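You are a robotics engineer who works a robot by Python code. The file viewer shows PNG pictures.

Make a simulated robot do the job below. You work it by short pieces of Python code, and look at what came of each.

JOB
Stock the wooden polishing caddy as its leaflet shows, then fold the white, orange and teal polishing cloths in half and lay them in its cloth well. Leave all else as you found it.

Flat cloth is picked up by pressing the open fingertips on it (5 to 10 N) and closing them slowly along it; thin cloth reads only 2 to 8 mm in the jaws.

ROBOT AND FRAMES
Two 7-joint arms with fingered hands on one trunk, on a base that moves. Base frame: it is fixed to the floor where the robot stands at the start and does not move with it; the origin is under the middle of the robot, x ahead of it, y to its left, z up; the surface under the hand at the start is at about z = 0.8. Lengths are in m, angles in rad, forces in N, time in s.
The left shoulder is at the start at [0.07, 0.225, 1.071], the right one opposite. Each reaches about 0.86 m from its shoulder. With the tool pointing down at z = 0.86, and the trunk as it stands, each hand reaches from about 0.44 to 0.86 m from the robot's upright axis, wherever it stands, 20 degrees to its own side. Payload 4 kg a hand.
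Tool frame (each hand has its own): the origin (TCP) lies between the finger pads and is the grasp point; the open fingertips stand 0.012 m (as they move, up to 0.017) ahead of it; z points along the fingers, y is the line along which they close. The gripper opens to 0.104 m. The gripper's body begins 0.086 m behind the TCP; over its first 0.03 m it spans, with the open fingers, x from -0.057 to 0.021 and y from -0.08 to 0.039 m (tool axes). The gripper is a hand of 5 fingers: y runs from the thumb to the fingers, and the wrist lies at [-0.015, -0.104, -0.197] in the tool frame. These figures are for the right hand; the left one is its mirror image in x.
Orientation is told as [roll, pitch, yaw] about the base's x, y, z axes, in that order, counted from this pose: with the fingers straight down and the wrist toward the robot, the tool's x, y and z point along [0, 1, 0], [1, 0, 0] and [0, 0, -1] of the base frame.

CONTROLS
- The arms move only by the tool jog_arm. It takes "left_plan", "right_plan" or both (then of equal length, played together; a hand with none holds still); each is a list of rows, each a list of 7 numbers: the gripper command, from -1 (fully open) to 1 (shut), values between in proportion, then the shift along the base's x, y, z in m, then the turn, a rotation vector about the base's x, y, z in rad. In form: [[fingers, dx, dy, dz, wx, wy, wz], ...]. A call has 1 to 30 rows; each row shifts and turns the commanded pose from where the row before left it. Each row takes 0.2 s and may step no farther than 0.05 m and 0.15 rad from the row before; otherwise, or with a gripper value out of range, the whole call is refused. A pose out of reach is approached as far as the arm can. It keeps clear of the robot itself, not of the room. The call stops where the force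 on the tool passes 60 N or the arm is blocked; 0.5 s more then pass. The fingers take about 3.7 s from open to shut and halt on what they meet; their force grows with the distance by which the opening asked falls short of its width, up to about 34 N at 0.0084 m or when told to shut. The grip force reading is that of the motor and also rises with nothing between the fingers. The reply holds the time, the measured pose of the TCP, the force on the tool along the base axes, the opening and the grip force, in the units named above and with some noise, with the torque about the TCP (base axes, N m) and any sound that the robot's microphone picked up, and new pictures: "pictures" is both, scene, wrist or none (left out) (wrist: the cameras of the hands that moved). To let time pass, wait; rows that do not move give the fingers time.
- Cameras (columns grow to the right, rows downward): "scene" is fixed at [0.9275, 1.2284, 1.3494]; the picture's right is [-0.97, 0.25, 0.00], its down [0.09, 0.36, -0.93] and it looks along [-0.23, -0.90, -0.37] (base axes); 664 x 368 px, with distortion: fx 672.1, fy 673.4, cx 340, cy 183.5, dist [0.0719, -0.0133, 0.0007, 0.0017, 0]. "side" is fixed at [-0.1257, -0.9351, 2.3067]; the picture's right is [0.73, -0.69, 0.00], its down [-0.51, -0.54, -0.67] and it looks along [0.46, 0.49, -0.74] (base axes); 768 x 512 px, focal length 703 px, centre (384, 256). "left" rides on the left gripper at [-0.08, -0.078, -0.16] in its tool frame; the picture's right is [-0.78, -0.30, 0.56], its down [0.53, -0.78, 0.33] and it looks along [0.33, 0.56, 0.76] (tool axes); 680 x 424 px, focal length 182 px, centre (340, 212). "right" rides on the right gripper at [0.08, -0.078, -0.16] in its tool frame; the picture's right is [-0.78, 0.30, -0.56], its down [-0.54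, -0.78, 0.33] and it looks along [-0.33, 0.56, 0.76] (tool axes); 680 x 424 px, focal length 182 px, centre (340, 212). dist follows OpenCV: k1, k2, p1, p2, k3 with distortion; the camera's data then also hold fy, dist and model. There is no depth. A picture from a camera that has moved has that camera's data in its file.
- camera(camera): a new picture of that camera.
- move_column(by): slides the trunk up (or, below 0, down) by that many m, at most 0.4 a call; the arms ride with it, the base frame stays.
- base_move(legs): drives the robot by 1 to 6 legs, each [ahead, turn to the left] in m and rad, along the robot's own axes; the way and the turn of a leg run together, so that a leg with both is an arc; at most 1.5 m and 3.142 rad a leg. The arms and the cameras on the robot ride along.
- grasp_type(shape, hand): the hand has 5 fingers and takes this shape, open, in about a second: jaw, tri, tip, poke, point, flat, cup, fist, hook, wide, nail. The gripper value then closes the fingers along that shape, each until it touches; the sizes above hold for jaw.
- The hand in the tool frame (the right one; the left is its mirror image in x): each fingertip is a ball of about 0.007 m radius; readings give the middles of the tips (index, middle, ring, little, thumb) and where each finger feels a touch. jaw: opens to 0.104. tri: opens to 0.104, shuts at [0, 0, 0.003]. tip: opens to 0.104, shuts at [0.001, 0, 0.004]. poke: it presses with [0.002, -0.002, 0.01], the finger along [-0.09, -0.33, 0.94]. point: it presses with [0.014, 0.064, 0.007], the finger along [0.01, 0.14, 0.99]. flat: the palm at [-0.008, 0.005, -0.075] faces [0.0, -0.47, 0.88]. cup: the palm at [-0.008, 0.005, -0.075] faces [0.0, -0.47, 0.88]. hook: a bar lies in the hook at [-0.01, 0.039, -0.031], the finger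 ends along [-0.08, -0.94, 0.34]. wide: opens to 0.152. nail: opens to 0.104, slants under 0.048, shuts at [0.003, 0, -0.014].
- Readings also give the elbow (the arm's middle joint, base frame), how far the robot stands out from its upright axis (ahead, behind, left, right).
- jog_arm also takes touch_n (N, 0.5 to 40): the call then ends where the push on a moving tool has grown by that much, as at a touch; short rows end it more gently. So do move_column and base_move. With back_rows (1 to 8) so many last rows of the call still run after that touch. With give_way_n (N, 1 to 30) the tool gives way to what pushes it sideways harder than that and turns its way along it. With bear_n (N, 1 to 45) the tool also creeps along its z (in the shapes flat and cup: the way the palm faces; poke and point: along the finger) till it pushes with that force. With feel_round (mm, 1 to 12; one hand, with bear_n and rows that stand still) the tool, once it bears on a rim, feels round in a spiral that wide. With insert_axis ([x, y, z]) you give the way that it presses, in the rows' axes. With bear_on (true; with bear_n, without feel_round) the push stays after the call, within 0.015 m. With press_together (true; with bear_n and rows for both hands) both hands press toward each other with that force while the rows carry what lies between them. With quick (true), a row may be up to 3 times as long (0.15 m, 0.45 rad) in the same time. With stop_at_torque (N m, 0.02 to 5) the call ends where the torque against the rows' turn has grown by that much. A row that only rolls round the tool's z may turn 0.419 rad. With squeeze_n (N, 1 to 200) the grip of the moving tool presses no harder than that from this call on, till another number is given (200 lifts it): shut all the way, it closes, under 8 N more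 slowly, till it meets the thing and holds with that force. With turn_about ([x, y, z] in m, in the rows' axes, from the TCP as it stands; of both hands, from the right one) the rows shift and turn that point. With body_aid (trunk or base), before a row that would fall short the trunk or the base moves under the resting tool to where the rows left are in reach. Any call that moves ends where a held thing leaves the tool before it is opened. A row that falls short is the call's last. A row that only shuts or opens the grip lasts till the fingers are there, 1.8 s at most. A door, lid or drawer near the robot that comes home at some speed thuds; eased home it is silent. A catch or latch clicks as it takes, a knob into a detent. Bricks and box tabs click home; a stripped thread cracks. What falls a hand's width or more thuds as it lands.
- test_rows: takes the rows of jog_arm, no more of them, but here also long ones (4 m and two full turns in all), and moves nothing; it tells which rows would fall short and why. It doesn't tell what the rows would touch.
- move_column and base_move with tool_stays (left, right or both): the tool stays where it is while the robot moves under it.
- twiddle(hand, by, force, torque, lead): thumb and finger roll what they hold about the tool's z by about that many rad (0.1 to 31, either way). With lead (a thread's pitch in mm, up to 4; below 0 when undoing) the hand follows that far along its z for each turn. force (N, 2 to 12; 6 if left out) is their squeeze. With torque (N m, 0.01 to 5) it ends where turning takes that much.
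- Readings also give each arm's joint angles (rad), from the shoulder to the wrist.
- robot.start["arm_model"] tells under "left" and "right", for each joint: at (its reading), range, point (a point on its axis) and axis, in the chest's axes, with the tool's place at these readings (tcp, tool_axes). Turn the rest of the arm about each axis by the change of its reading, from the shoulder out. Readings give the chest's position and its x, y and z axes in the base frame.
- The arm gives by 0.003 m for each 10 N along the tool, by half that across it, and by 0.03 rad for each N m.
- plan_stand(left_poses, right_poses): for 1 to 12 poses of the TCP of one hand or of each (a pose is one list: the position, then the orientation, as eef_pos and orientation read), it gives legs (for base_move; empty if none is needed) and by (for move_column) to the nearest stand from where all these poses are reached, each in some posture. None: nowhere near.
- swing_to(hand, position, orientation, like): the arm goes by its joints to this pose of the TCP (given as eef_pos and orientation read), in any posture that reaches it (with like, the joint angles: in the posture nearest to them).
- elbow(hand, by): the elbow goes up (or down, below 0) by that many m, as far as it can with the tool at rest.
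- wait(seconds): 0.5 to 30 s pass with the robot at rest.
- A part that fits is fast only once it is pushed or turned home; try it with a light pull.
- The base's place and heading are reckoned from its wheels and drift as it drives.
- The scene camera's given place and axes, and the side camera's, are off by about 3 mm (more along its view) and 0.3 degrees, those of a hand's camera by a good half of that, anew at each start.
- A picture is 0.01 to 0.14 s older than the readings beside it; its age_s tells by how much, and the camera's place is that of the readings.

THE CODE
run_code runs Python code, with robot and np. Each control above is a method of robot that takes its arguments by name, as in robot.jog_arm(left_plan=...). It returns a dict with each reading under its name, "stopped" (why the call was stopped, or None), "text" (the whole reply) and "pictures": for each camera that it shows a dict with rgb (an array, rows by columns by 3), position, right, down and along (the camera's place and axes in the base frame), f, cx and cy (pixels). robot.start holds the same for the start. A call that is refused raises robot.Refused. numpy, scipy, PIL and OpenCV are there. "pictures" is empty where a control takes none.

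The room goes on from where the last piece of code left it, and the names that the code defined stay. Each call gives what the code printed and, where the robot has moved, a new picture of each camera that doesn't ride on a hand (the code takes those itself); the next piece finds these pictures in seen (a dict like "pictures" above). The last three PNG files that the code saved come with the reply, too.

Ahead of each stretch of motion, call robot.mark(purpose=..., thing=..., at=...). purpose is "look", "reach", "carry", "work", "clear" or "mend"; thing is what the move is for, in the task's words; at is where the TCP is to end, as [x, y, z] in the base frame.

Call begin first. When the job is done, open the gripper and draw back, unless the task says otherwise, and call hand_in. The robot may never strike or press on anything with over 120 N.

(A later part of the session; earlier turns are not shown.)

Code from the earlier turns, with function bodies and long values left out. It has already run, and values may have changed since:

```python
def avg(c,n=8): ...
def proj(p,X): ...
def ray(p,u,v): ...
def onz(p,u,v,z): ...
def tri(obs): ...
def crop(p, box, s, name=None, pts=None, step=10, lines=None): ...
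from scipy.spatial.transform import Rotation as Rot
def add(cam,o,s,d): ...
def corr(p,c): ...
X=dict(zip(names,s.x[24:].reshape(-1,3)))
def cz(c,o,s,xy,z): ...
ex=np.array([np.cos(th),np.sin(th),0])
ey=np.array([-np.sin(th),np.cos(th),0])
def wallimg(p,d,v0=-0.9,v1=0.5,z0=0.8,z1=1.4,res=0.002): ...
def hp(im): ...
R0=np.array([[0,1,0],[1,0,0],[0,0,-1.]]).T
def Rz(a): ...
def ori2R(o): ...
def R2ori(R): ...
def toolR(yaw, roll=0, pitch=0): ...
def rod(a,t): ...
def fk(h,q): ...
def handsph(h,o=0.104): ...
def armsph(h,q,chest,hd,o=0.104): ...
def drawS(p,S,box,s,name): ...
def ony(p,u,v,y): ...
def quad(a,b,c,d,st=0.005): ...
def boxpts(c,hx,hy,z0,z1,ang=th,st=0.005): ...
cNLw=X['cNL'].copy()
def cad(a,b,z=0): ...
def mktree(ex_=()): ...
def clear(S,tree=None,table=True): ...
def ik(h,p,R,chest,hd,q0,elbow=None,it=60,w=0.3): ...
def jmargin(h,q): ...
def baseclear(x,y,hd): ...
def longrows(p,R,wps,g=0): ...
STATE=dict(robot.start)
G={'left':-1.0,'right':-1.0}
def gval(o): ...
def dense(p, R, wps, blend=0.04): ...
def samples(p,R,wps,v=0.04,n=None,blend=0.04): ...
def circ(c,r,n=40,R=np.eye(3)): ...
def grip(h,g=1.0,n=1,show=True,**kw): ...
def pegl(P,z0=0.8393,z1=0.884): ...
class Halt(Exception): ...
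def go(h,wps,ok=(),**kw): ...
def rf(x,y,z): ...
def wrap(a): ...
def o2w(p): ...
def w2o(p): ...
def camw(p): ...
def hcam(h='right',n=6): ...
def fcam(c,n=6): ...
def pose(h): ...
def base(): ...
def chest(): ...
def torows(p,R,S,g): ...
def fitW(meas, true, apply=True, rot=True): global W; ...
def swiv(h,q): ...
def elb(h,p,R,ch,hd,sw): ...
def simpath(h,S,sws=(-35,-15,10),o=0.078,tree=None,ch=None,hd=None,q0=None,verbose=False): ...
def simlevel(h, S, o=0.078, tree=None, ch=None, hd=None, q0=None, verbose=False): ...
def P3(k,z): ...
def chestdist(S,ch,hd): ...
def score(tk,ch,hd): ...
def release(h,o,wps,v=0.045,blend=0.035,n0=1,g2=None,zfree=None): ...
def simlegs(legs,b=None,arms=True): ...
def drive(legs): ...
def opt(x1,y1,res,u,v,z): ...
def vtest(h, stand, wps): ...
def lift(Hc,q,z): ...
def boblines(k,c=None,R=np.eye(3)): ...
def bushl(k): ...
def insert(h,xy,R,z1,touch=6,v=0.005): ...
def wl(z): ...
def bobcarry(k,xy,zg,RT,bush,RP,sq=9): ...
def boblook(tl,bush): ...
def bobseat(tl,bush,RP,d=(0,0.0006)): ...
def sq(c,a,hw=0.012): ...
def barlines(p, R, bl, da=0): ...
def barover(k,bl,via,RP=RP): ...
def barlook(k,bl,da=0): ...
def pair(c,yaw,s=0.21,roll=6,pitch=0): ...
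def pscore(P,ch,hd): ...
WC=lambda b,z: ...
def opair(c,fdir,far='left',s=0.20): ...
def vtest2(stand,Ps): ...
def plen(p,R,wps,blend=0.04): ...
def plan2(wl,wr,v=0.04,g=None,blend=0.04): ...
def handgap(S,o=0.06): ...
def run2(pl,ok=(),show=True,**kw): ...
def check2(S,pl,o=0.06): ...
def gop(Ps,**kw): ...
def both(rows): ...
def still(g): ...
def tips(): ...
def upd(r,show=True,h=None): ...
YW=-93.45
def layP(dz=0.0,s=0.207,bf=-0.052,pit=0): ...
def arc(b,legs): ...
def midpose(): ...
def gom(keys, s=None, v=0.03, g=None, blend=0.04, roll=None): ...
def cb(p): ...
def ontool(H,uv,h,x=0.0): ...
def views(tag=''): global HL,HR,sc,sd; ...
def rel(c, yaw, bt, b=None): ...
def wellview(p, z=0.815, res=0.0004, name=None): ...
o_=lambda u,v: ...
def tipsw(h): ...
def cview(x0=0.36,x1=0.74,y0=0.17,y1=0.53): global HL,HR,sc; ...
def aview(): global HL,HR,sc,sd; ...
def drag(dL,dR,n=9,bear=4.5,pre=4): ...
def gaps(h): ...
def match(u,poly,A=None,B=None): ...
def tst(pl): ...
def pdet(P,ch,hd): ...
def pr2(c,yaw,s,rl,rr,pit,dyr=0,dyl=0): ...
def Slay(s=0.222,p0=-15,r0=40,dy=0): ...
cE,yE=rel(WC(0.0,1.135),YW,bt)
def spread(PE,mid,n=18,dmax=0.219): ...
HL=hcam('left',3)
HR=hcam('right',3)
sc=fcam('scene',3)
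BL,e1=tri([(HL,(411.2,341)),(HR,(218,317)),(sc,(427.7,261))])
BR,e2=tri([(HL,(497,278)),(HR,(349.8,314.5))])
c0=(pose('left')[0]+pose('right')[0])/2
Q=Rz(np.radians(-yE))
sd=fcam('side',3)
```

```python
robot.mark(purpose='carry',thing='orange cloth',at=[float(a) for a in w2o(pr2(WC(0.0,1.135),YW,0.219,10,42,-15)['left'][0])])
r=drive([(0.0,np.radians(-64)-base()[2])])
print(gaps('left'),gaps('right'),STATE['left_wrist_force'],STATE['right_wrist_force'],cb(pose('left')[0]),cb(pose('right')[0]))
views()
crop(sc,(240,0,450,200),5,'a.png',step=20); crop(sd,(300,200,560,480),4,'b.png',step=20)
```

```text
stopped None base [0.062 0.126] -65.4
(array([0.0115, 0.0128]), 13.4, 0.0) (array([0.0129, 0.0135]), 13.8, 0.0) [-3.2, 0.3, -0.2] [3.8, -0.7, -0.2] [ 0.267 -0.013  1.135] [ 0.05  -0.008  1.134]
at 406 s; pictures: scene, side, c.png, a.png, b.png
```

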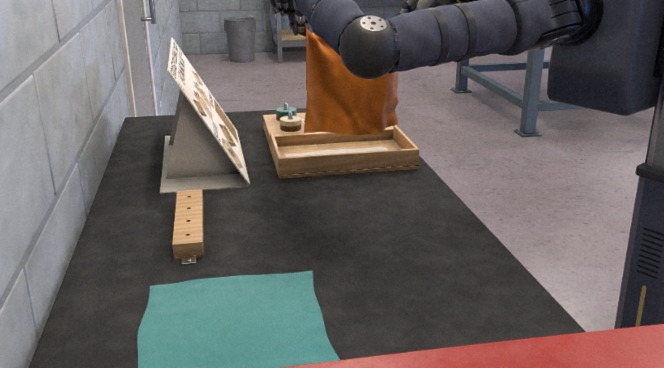

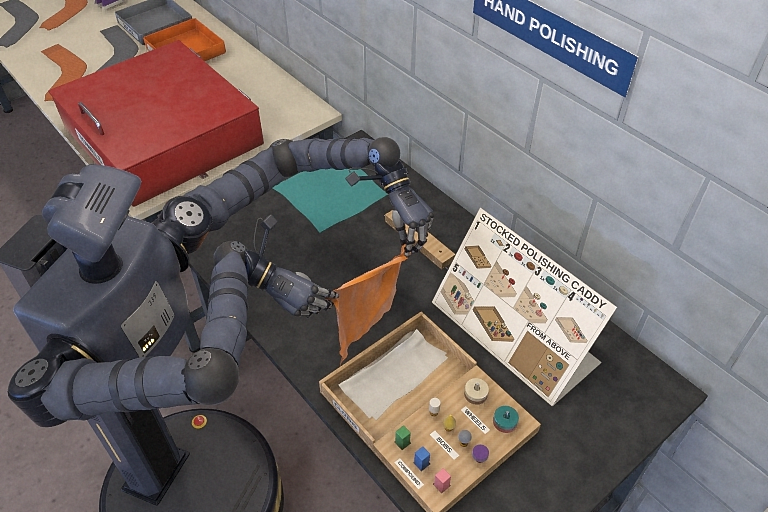

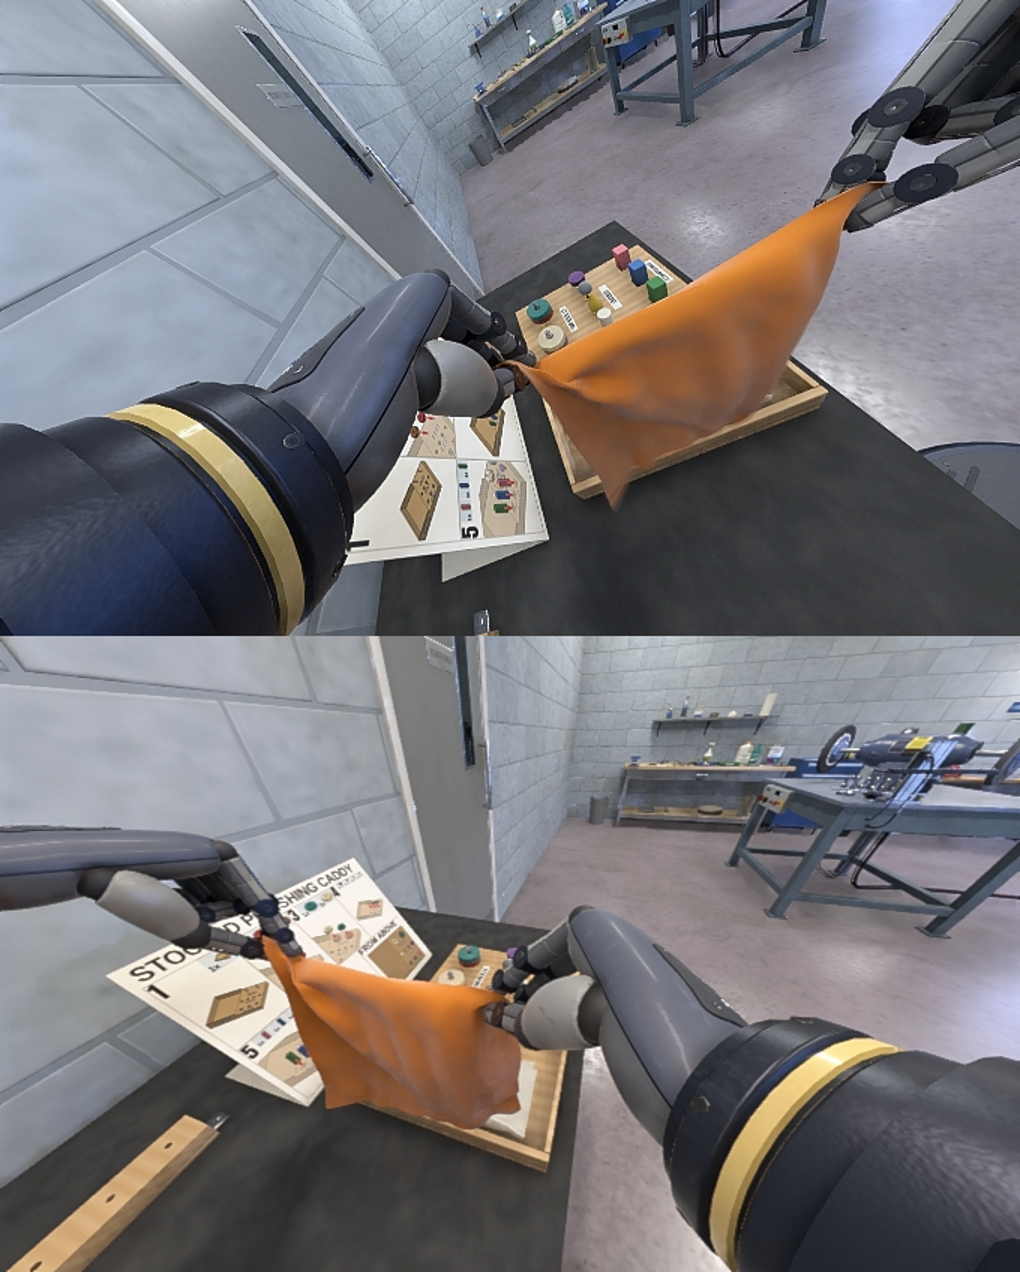

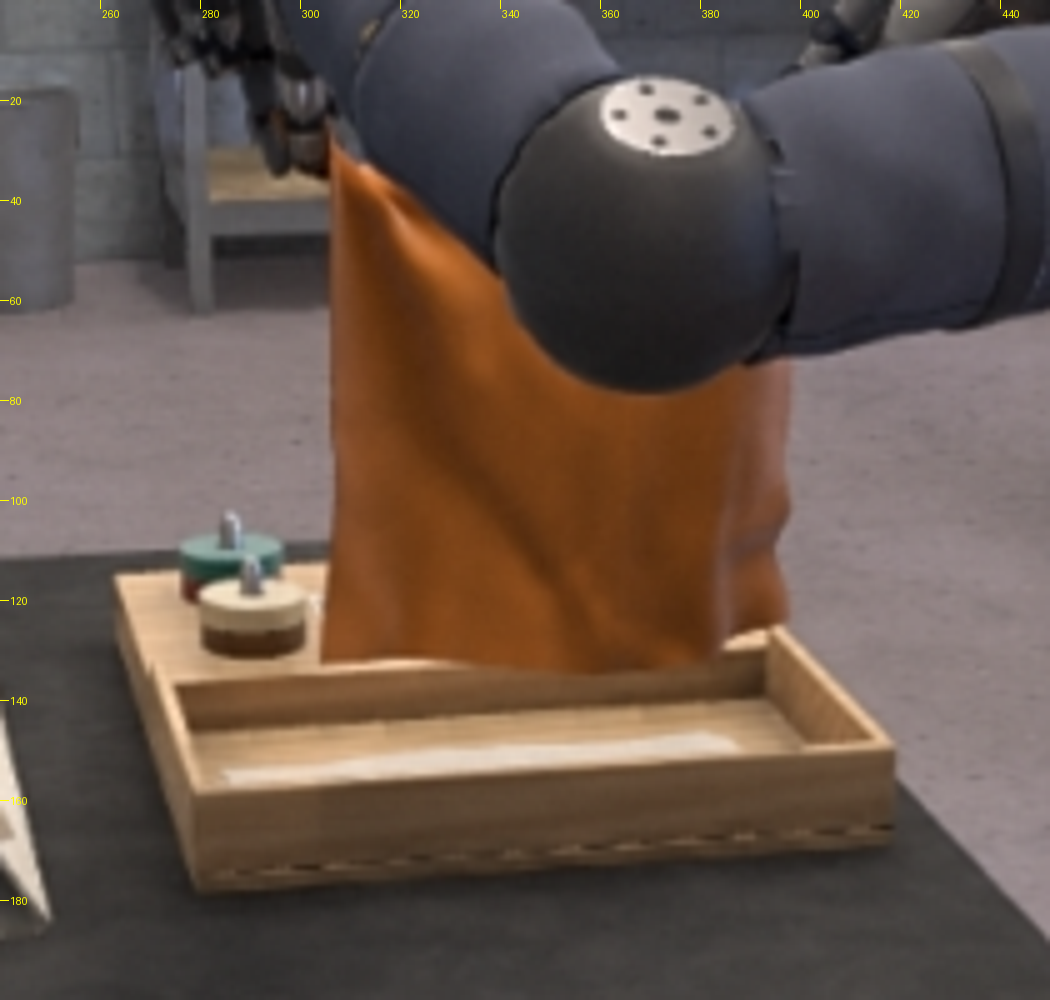

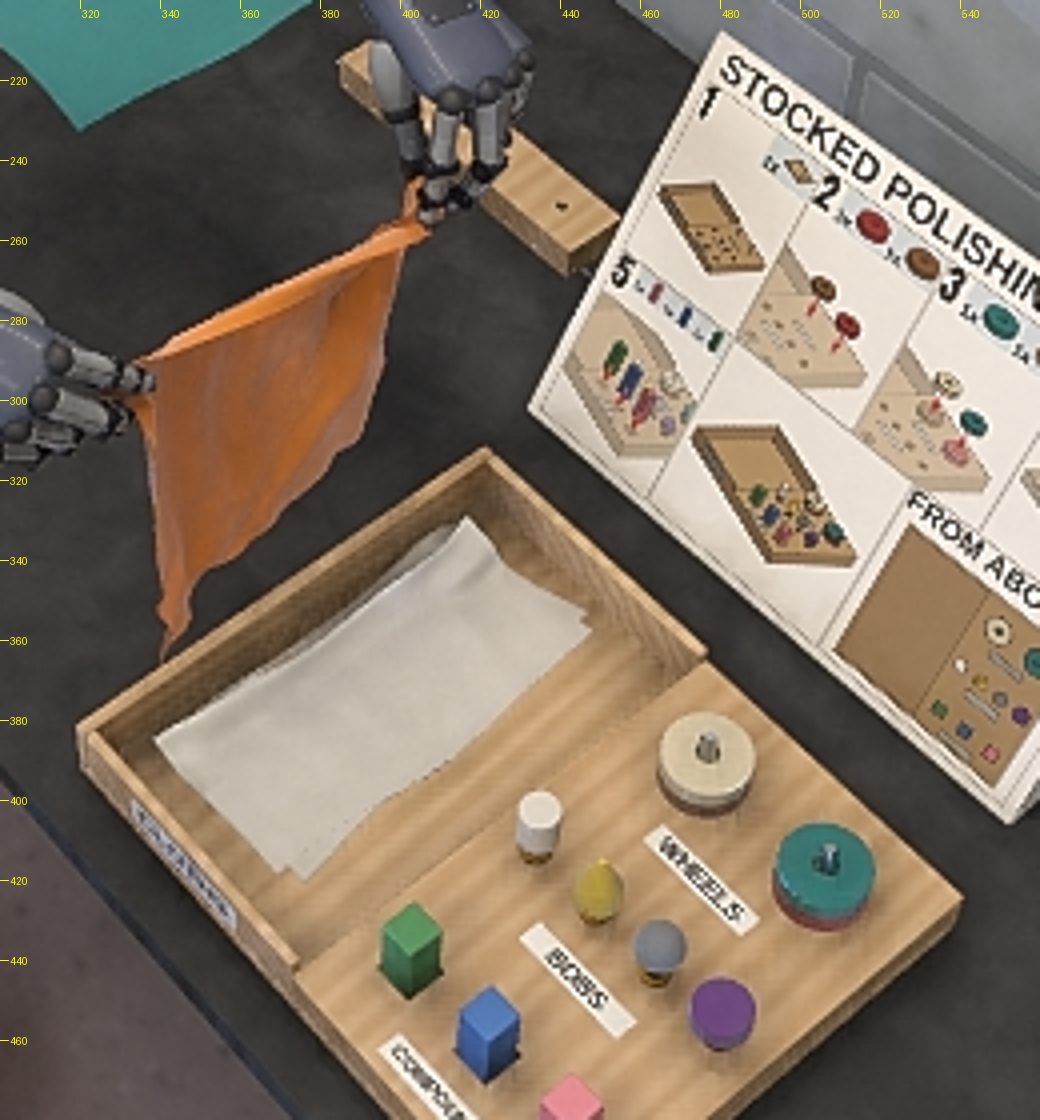

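```python
views()
L_=[X[k] for k in('cFL','cNL','cFR','lW','lB','lC')]
crop(HL,(330,140,570,350),5,'a.png',pts=np.array(L_),step=10); crop(HR,(190,180,400,370),5,'b.png',pts=np.array(L_),step=10)
tp=np.array(list(tipsw('left'))+list(tipsw('right')))
crop(sd,(310,230,430,390),7,'c.png',pts=tp,step=10)
print(np.round(proj(HL,np.array(L_)),1),np.round(proj(HR,np.array(L_)),1))
```

```text
[[382.3 331.4]
 [552.6 262.7]
 [342.7 209.8]
 [378.  213.7]
 [405.7 199. ]
 [437.6 182.1]] [[227.1 303.2]
 [364.8 352.3]
 [304.4 206.4]
 [319.4 228.4]
 [346.1 233.9]
 [377.4 240.4]]
at 406 s; pictures: a.png, b.png, c.png
```

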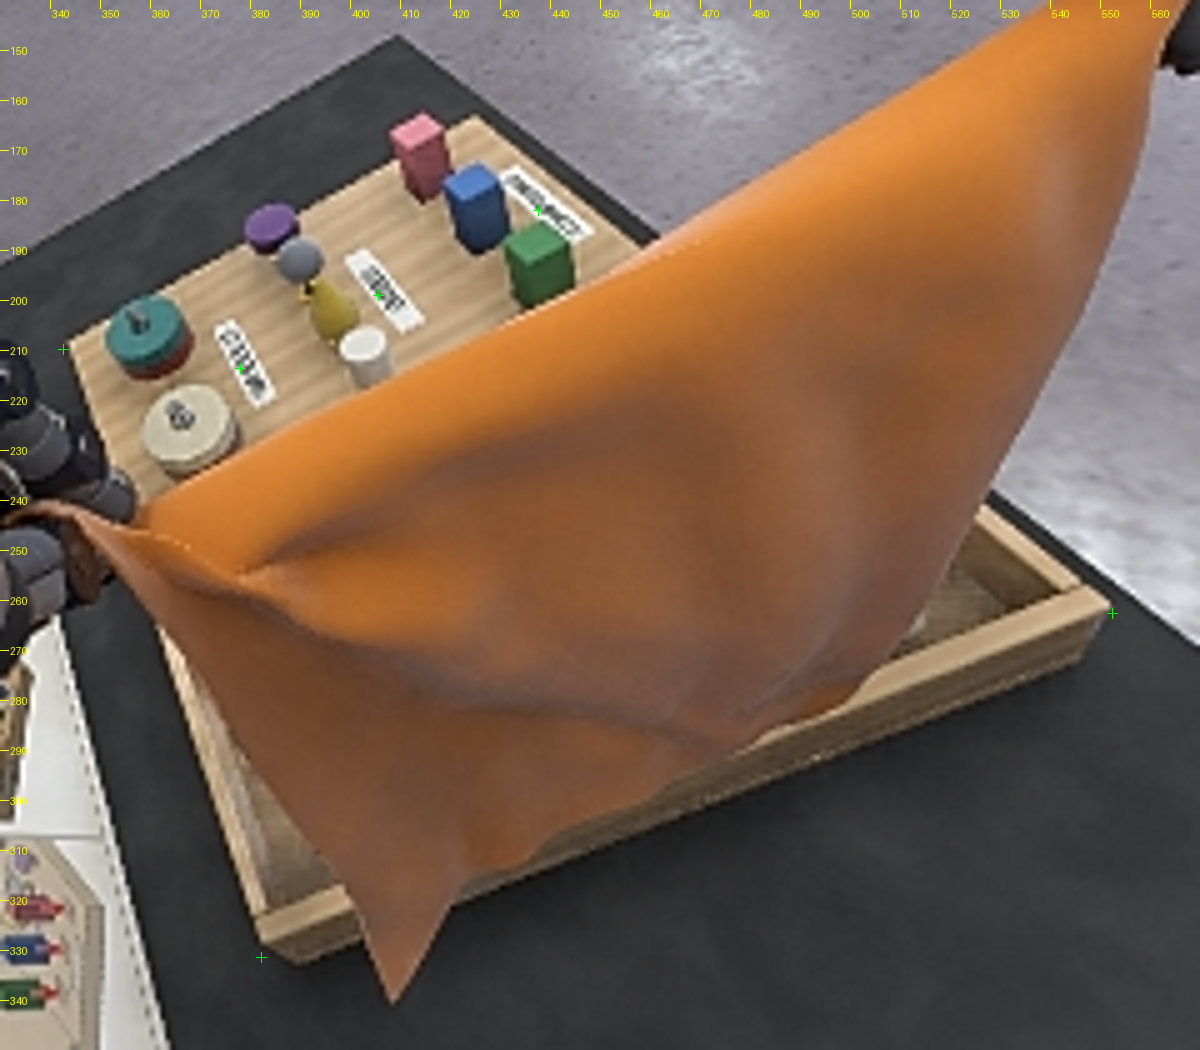

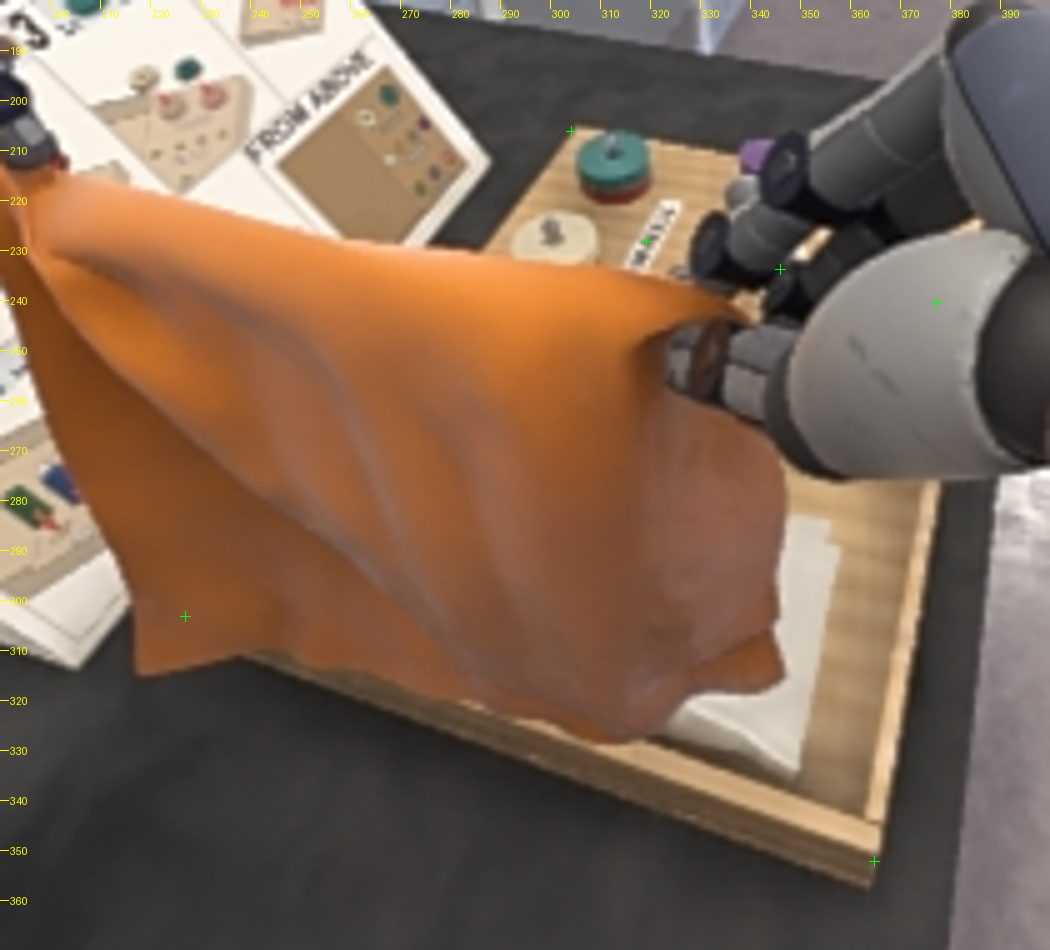

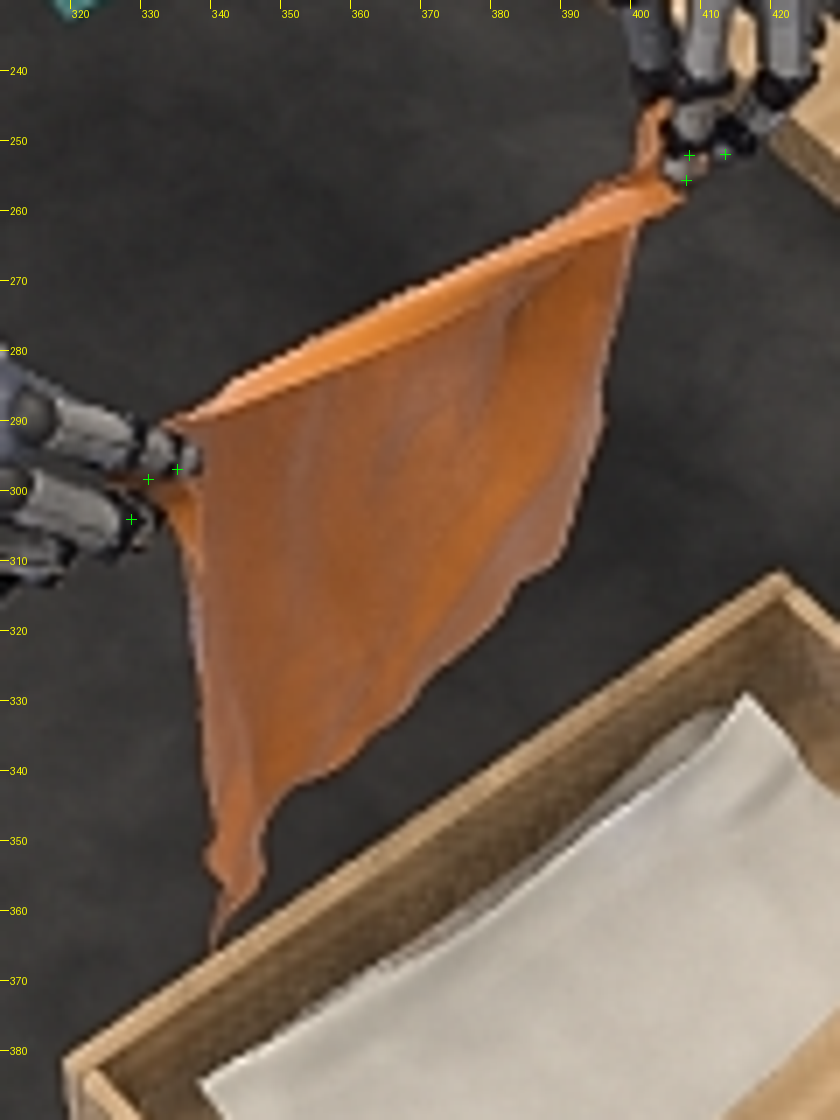

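```python
obs=[(HL,'cFL',(382.0,328.3)),(HL,'cNL',(552,260.5)),(HL,'cFR',(343.5,208.3)),(HL,'lW',(379,212.8)),(HL,'lB',(407,198)),(HL,'lC',(439,180.7)),(HR,'cNL',(366.5,350.5)),(HR,'cFR',(305,205.2))]
meas=[onz(p,*uv,X[k][2]) for p,k,uv in obs]; true=[X[k] for p,k,uv in obs]
print(np.round((np.array(meas)-np.array(true))*1000,1))
fitW(meas,true,rot=False)
views()
for nm,o in [('BL',[(HL,(408.6,341)),(HR,(217.5,315)),(sc,(304.2,132.3))]),('BR',[(HR,(347,315.5)),(sc,(398,124)),(sd,(340.3,366))]),('wave',[(HR,(314,328.5)),(sc,(383,130.5)),(sd,(348,346))])]:
    B_,e=tri(o); print(nm,cb(B_),e)
print(cb(pose('left')[0]),cb(pose('right')[0]))
```

```text
[[-1.8 -5.2  0. ]
 [-2.5 -3.1  0. ]
 [-5.3 -5.1  0. ]
 [-4.3 -1.3  0. ]
 [-5.2 -1.   0. ]
 [-6.2 -2.2  0. ]
 [-2.9 -3.6  0. ]
 [ 0.6 -8.3  0. ]]
drift deg 0.00 shift mm [3.4 3.7] resid mm 4.6
BL [0.278 0.047 0.924] [[0.4, -0.3], [0.2, 0.7], [-0.7, -0.3]]
BR [ 0.047 -0.028  0.907] [[0.7, 0.5], [-0.5, -0.1], [0.2, -0.2]]
wave [0.096 0.009 0.905] [[2.6, 0.5], [-2.3, 0.1], [-0.6, -1.0]]
[ 0.27  -0.009  1.135] [ 0.053 -0.004  1.134]
at 406 s; pictures: c.png, a.png, b.png
```

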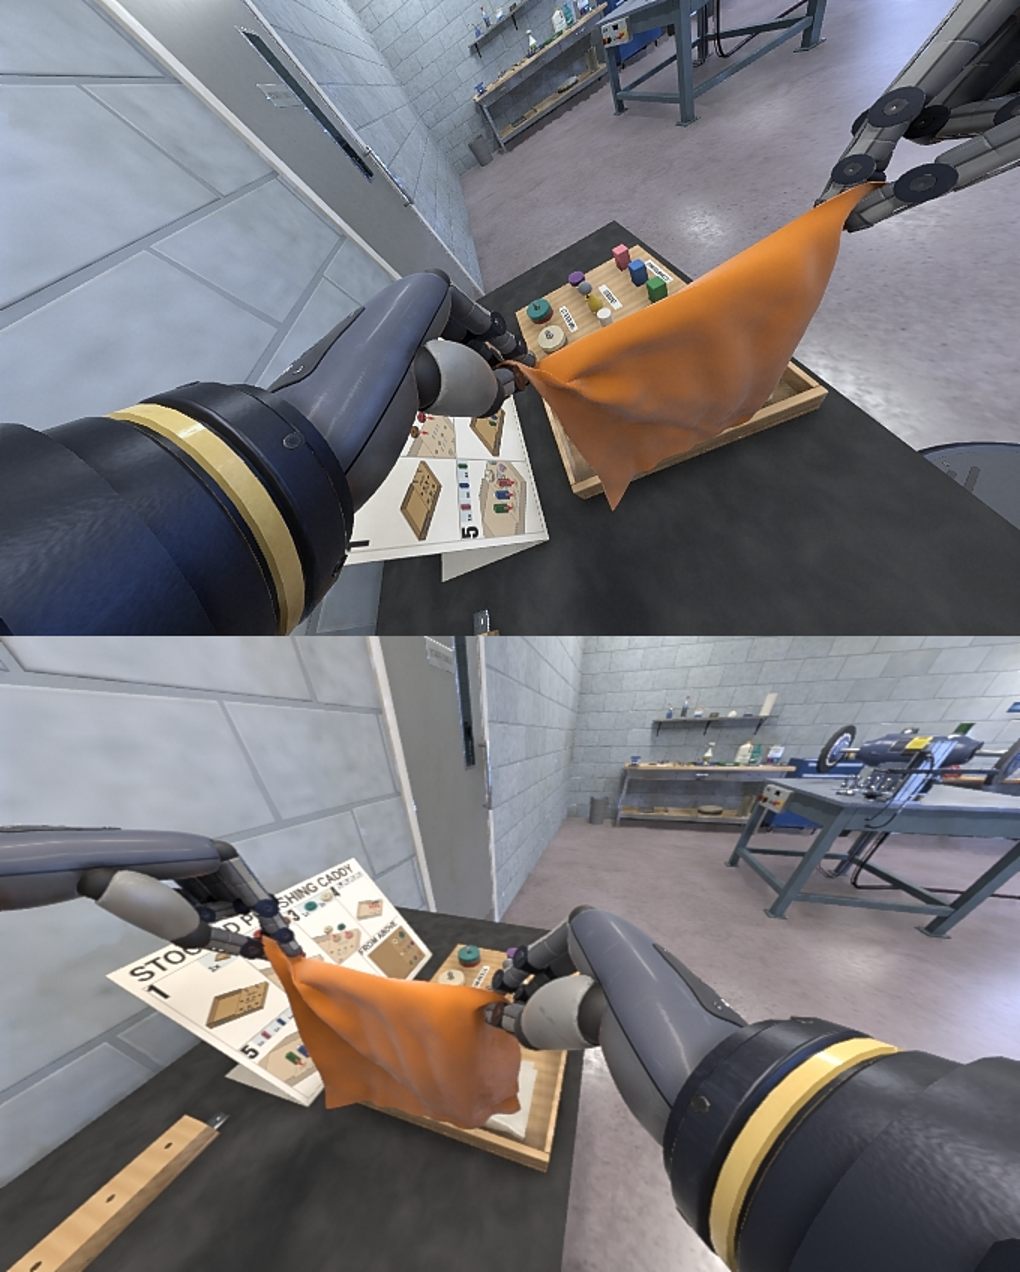

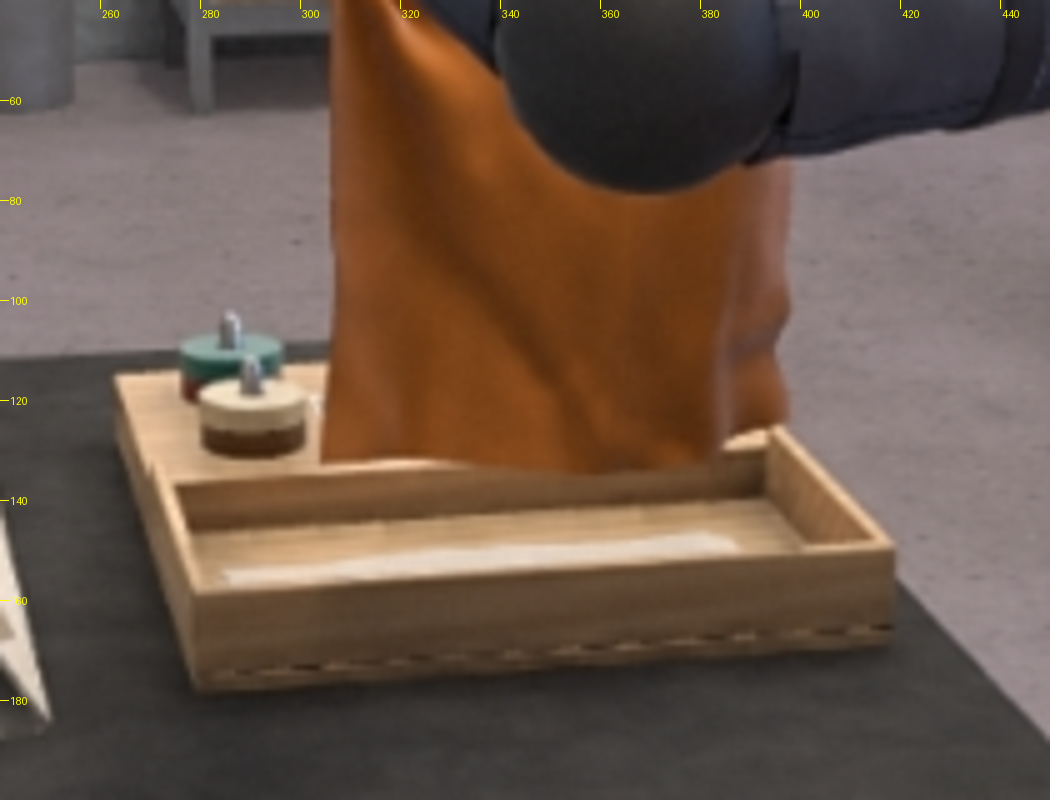

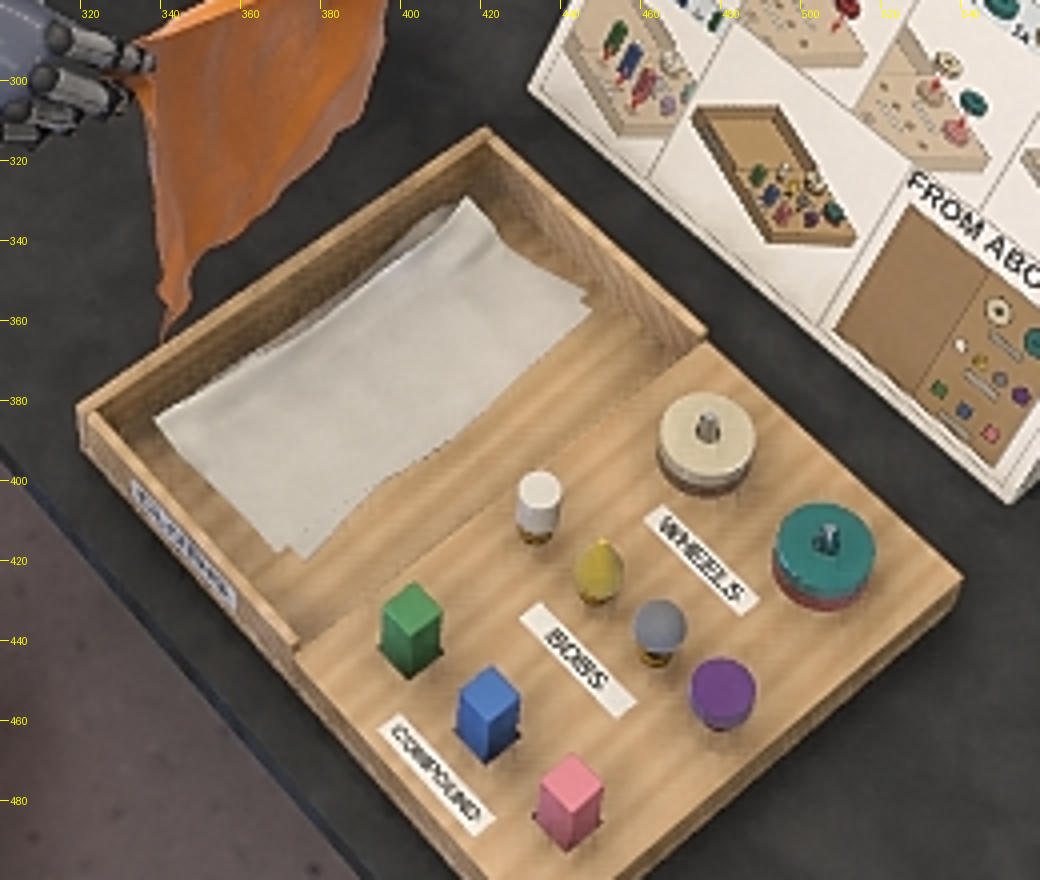

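```python
from scipy.interpolate import PchipInterpolator, CubicSpline
def kpose(k,s,a0=0.165):
    b_,z,pt,rr,dzl,dbl=k[:6]
    return {'left':(cad(a0+s/2,b_+dbl,z+dzl),toolR(YW,-10,pt)),'right':(cad(a0-s/2,b_,z),toolR(YW,rr,pt))}
def curkey():
    l,r_=cb4(pose('left')[0]),cb4(pose('right')[0])
    e=Rot.from_matrix(Rz(np.radians(-YW))@pose('right')[1]@R0.T).as_euler('xyz',degrees=True)
    return (r_[1],r_[2],e[1],e[0],l[2]-r_[2],l[1]-r_[1])
def cb4(p): d=np.array(p)-cNLw; return np.array([d@ex,d@ey,p[2]])
def kpath(keys,s,v=0.016,a0=0.165,g=None):
    K=np.array([curkey()]+[tuple(k) for k in keys],float)
    c=np.r_[0,np.cumsum(np.linalg.norm(np.diff(K[:,:2],axis=0),axis=1)+1e-6)]
    f=CubicSpline(c,K[:,:2],bc_type='natural') if len(K)>2 else PchipInterpolator(c,K[:,:2]); f2=PchipInterpolator(c,K[:,2:])
    n=max(int(np.ceil(c[-1]/v+1.6)),3); w=np.ones(n); w[0]=w[-1]=0.35
    if n>=6: w[1]=w[-2]=0.8
    ts=np.cumsum(w)/w.sum(); P0=kpose(K[0],s,a0); S={'left':[],'right':[]}
    for t in ts:
        P_=kpose(np.r_[f(t*c[-1]),f2(t*c[-1])],s,a0); u=max(0,1-t*2.5)
        for h in S:
            p,R=pose(h); S[h].append((P_[h][0]+u*(p-P0[h][0]),Rot.from_rotvec(Rot.from_matrix(R@P0[h][1].T).as_rotvec()*u).as_matrix()@P_[h][1]))
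    return S,{h+'_plan':torows(*pose(h),S[h],G[h] if g is None else g) for h in S}
print(np.round(curkey(),3), cb4(pose('left')[0]), cb(pose('left')[0]))
K1=[(0.028,1.105,-14,42,-0.006,0),(0.030,1.07,-12,41,-0.01,0),(0.0,1.053,-10,39,-0.01,0),(-0.05,1.045,-8,36,-0.01,0),(-0.095,1.025,-6,33,-0.01,0)]
K2=[(-0.15,0.975,-5,28,-0.01,0),(-0.188,0.925,-10,24,-0.01,0)]
K3=[(-0.15,0.905,-18,20,-0.006,-0.004),(-0.105,0.88,-20,16,-0.003,-0.007),(-0.072,0.848,-15,12,0,-0.008)]
S,pl=kpath(K1+K2+K3,0.215,v=0.02); check2(S,pl,0.0)
for (p_,R_) in S['right']: print(cb(p_),end=' ')
```

```text
[ -0.004   1.134 -15.011  41.31    0.001  -0.005] [ 0.27031516 -0.00946667  1.1349    ] [ 0.27  -0.009  1.135]
27 rows ['every row is in reach'] gap 0.073
sw -20 hand 0.002 (sph 3,row 26) arm 0.152 (sph 27,row 26) jm 0.80 (j4,row 3) err 0.0000 D 0.45..0.58
sw -20 hand 0.001 (sph 3,row 26) arm 0.130 (sph 27,row 26) jm 0.02 (j6,row 0) err 0.0400 D 0.41..0.53
[0.053 0.002 1.131] [0.054 0.014 1.121] [0.054 0.027 1.107] [0.055 0.033 1.087] [0.055 0.029 1.069] [0.055 0.014 1.057] [ 0.056 -0.006  1.052] [ 0.056 -0.026  1.049] [ 0.057 -0.044  1.046] [ 0.057 -0.063  1.041] [ 0.057 -0.081  1.033] [ 0.058 -0.098  1.023] [ 0.058 -0.112  1.012] [ 0.058 -0.125  0.999] [ 0.058 -0.139  0.985] [ 0.058 -0.156  0.97 ] [ 0.058 -0.174  0.953] [ 0.057 -0.186  0.937] [ 0.057 -0.187  0.924] [ 0.058 -0.174  0.914] [ 0.058 -0.153  0.906] [ 0.058 -0.133  0.898] [ 0.058 -0.117  0.888] [ 0.058 -0.102  0.877] [ 0.058 -0.088  0.864] [ 0.058 -0.077  0.853] [ 0.057 -0.072  0.848]
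at 406 s; pictures: scene, side
```

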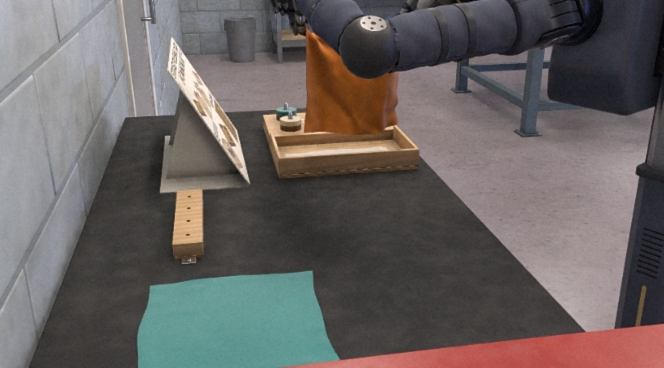

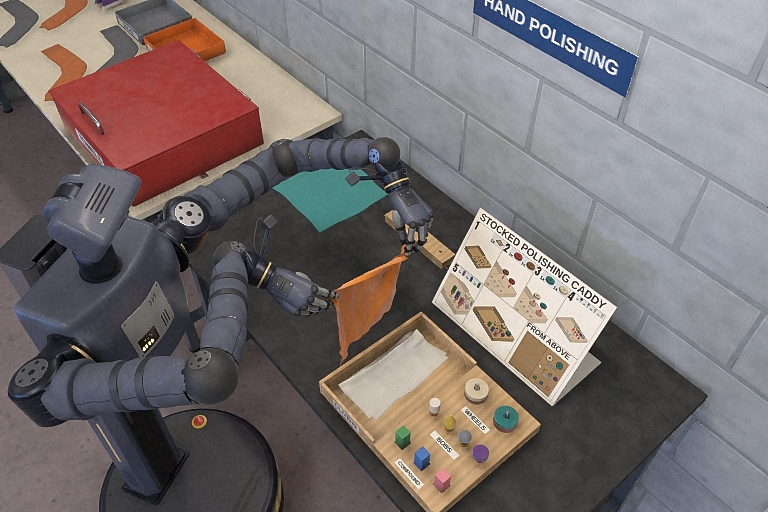

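```python
S,pl=kpath(K1,0.215,v=0.016); print(len(S['left']),tst(pl))
robot.mark(purpose='work',thing='orange cloth (fold into the cloth well)',at=[float(a) for a in w2o(S['left'][-1][0])])
r=run2(pl)
print(gaps('left'),gaps('right'),cb(pose('left')[0]),cb(pose('right')[0]))
views()
```

```text
15 ['every row is in reach']
left pos [ 0.6436 -0.2832  1.0153] ori [-10.3  -5.9 -93.5] F [-2.4, 1.1, -1.0] open 0.0 grip 13.7
right pos [ 0.4302 -0.2702  1.0248] ori [ 32.9  -6.1 -93.4] F [3.3, -0.6, 0.5] open 0.0 grip 13.6
t 409.3 stopped: None []
(array([0.0115, 0.0128]), 13.7, 0.0) (array([0.0129, 0.0135]), 13.6, 0.0) [ 0.272 -0.094  1.015] [ 0.058 -0.094  1.025]
at 410 s; pictures: scene, side, c.png, a.png, b.png
```

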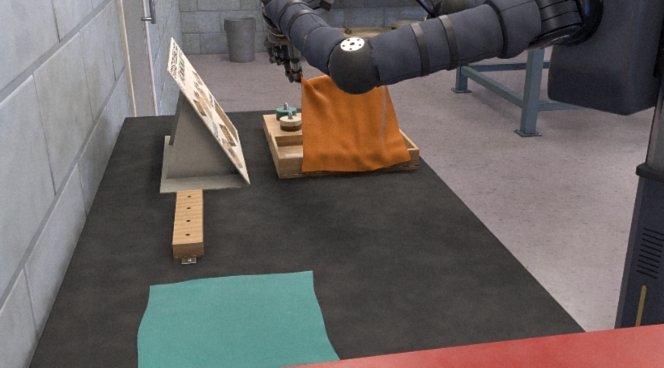

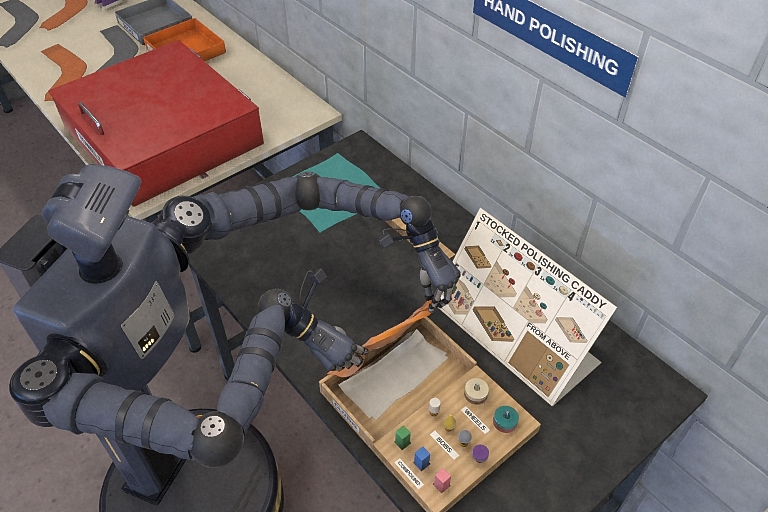

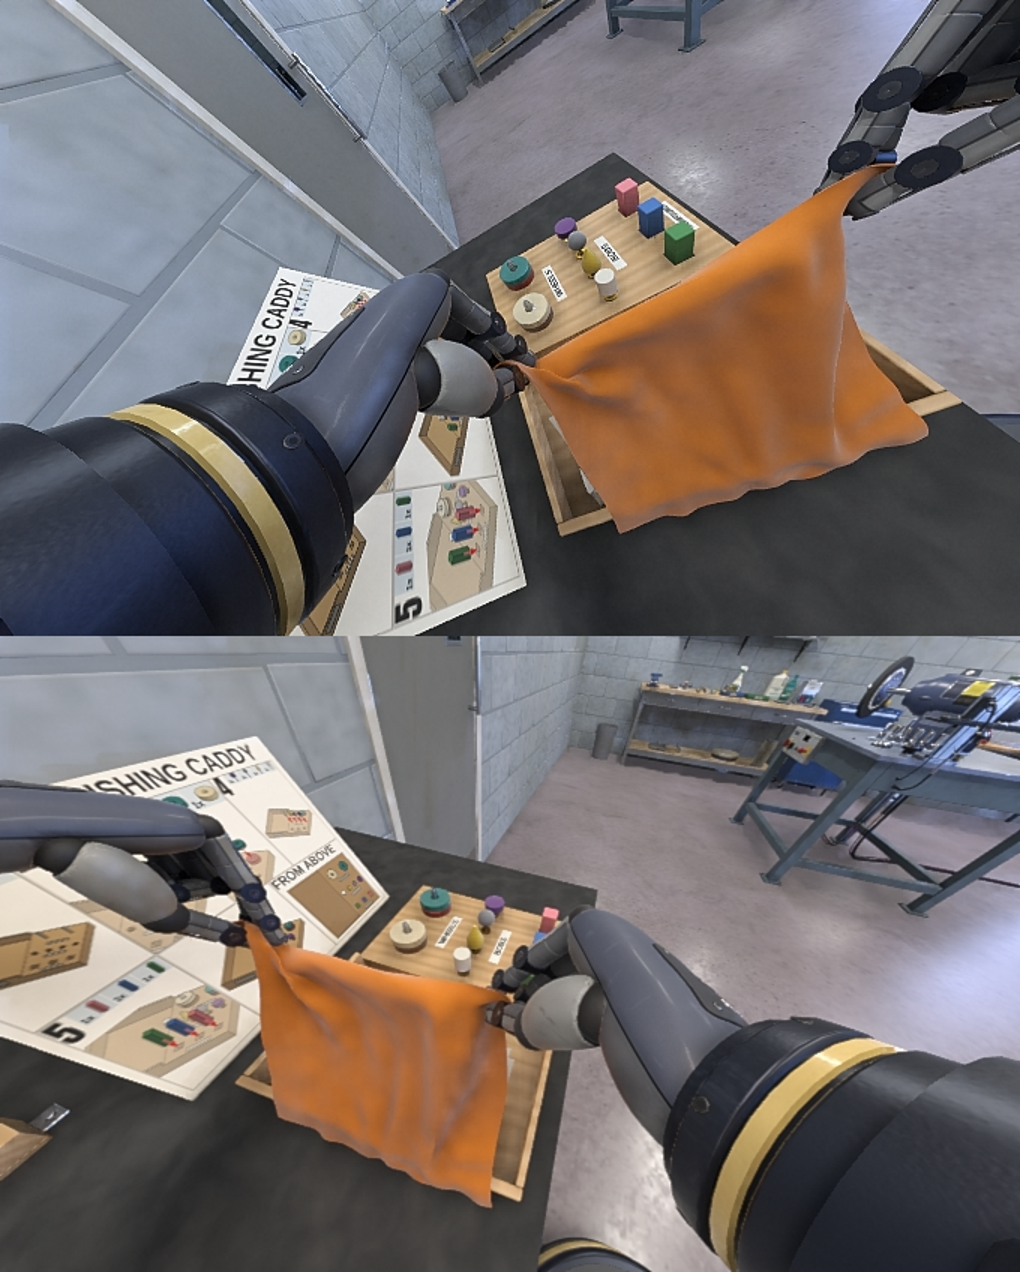

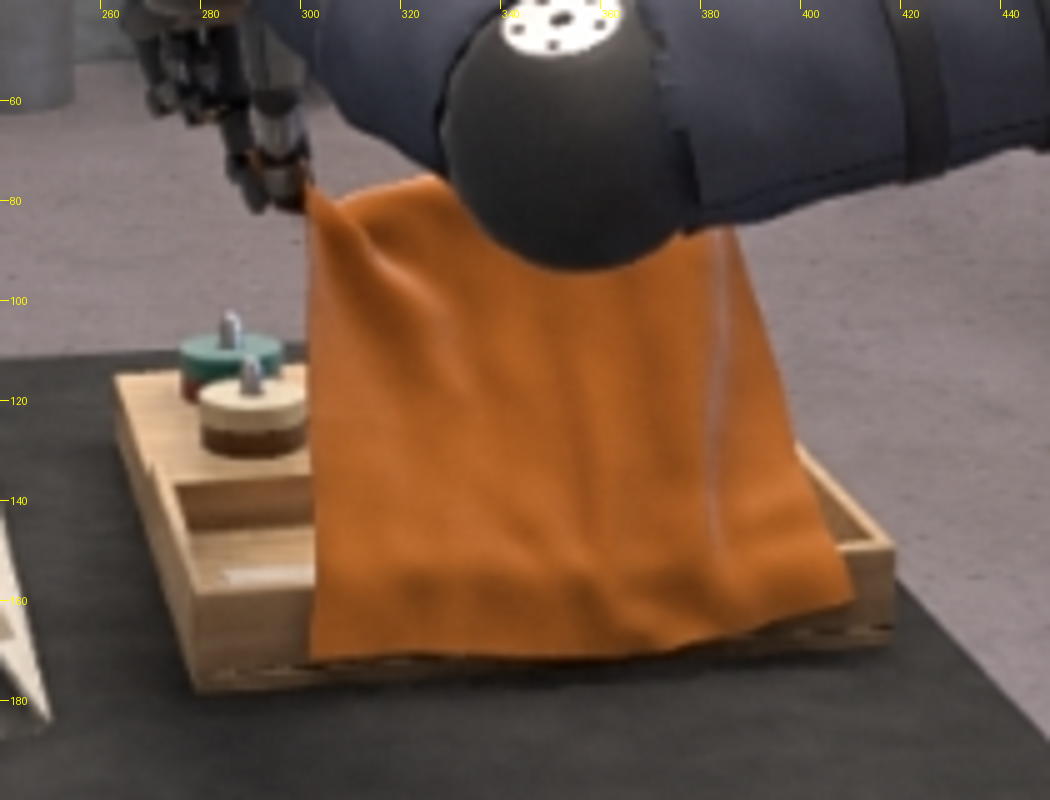

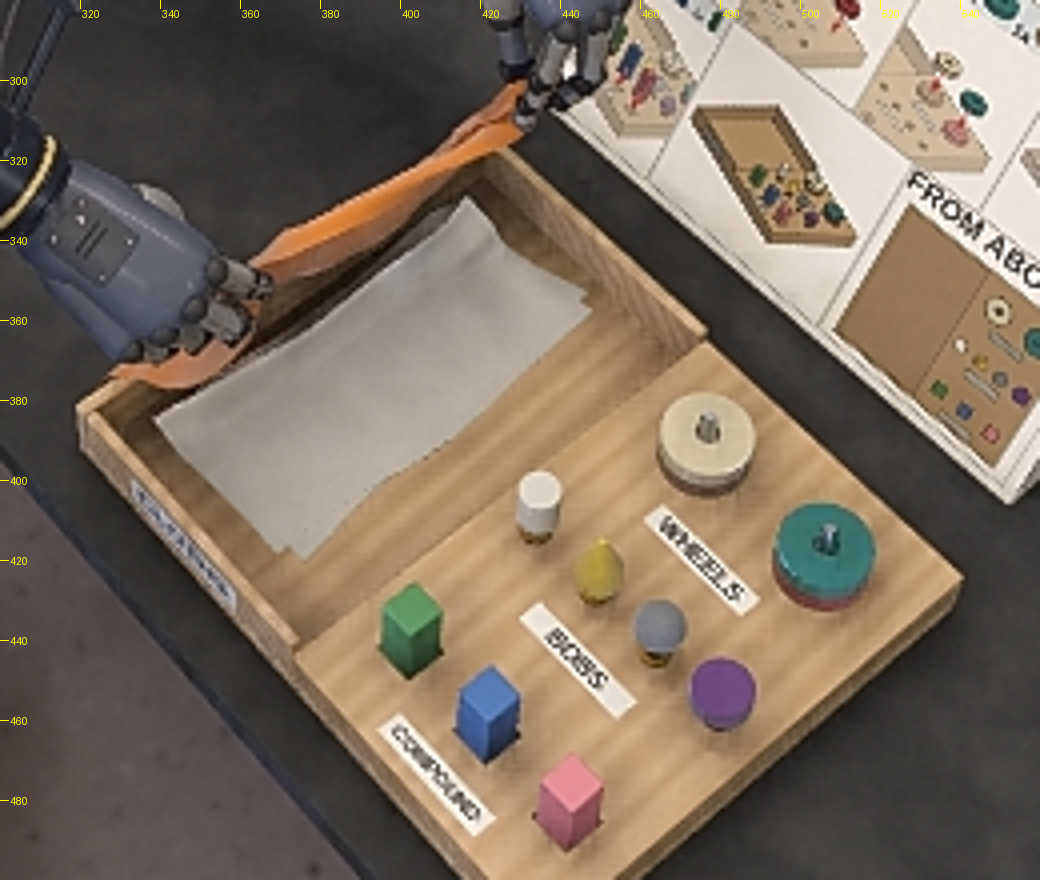

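```python
S,pl=kpath([(-0.135,1.007,-5,30,-0.01,0),(-0.172,0.982,-5,27,-0.01,0)],0.215,v=0.016); check2(S,pl,0.0)
r=run2(pl)
print(gaps('left'),gaps('right'),cb(pose('left')[0]),cb(pose('right')[0]))
views()
```

```text
8 rows ['every row is in reach'] gap 0.121
sw -20 hand 0.103 (sph 1,row 7) arm 0.213 (sph 27,row 7) jm 0.89 (j6,row 0) err 0.0000 D 0.52..0.57
sw -20 hand 0.091 (sph 2,row 7) arm 0.255 (sph 27,row 7) jm 0.24 (j6,row 0) err 0.0000 D 0.44..0.48
left pos [ 0.6389 -0.3605  0.9719] ori [ -9.8  -5.1 -93.6] F [-1.8, 0.3, 0.5] open 0.0 grip 13.6
right pos [ 0.4244 -0.3482  0.9819] ori [ 27.   -4.7 -93.4] F [3.1, -0.4, -0.2] open 0.0 grip 14.0
t 411.7 stopped: None []
(array([0.0115, 0.0128]), 13.6, 0.0) (array([0.0133, 0.0135]), 14.0, 0.0) [ 0.272 -0.172  0.972] [ 0.057 -0.172  0.982]
at 412 s; pictures: scene, side, c.png, a.png, b.png
```

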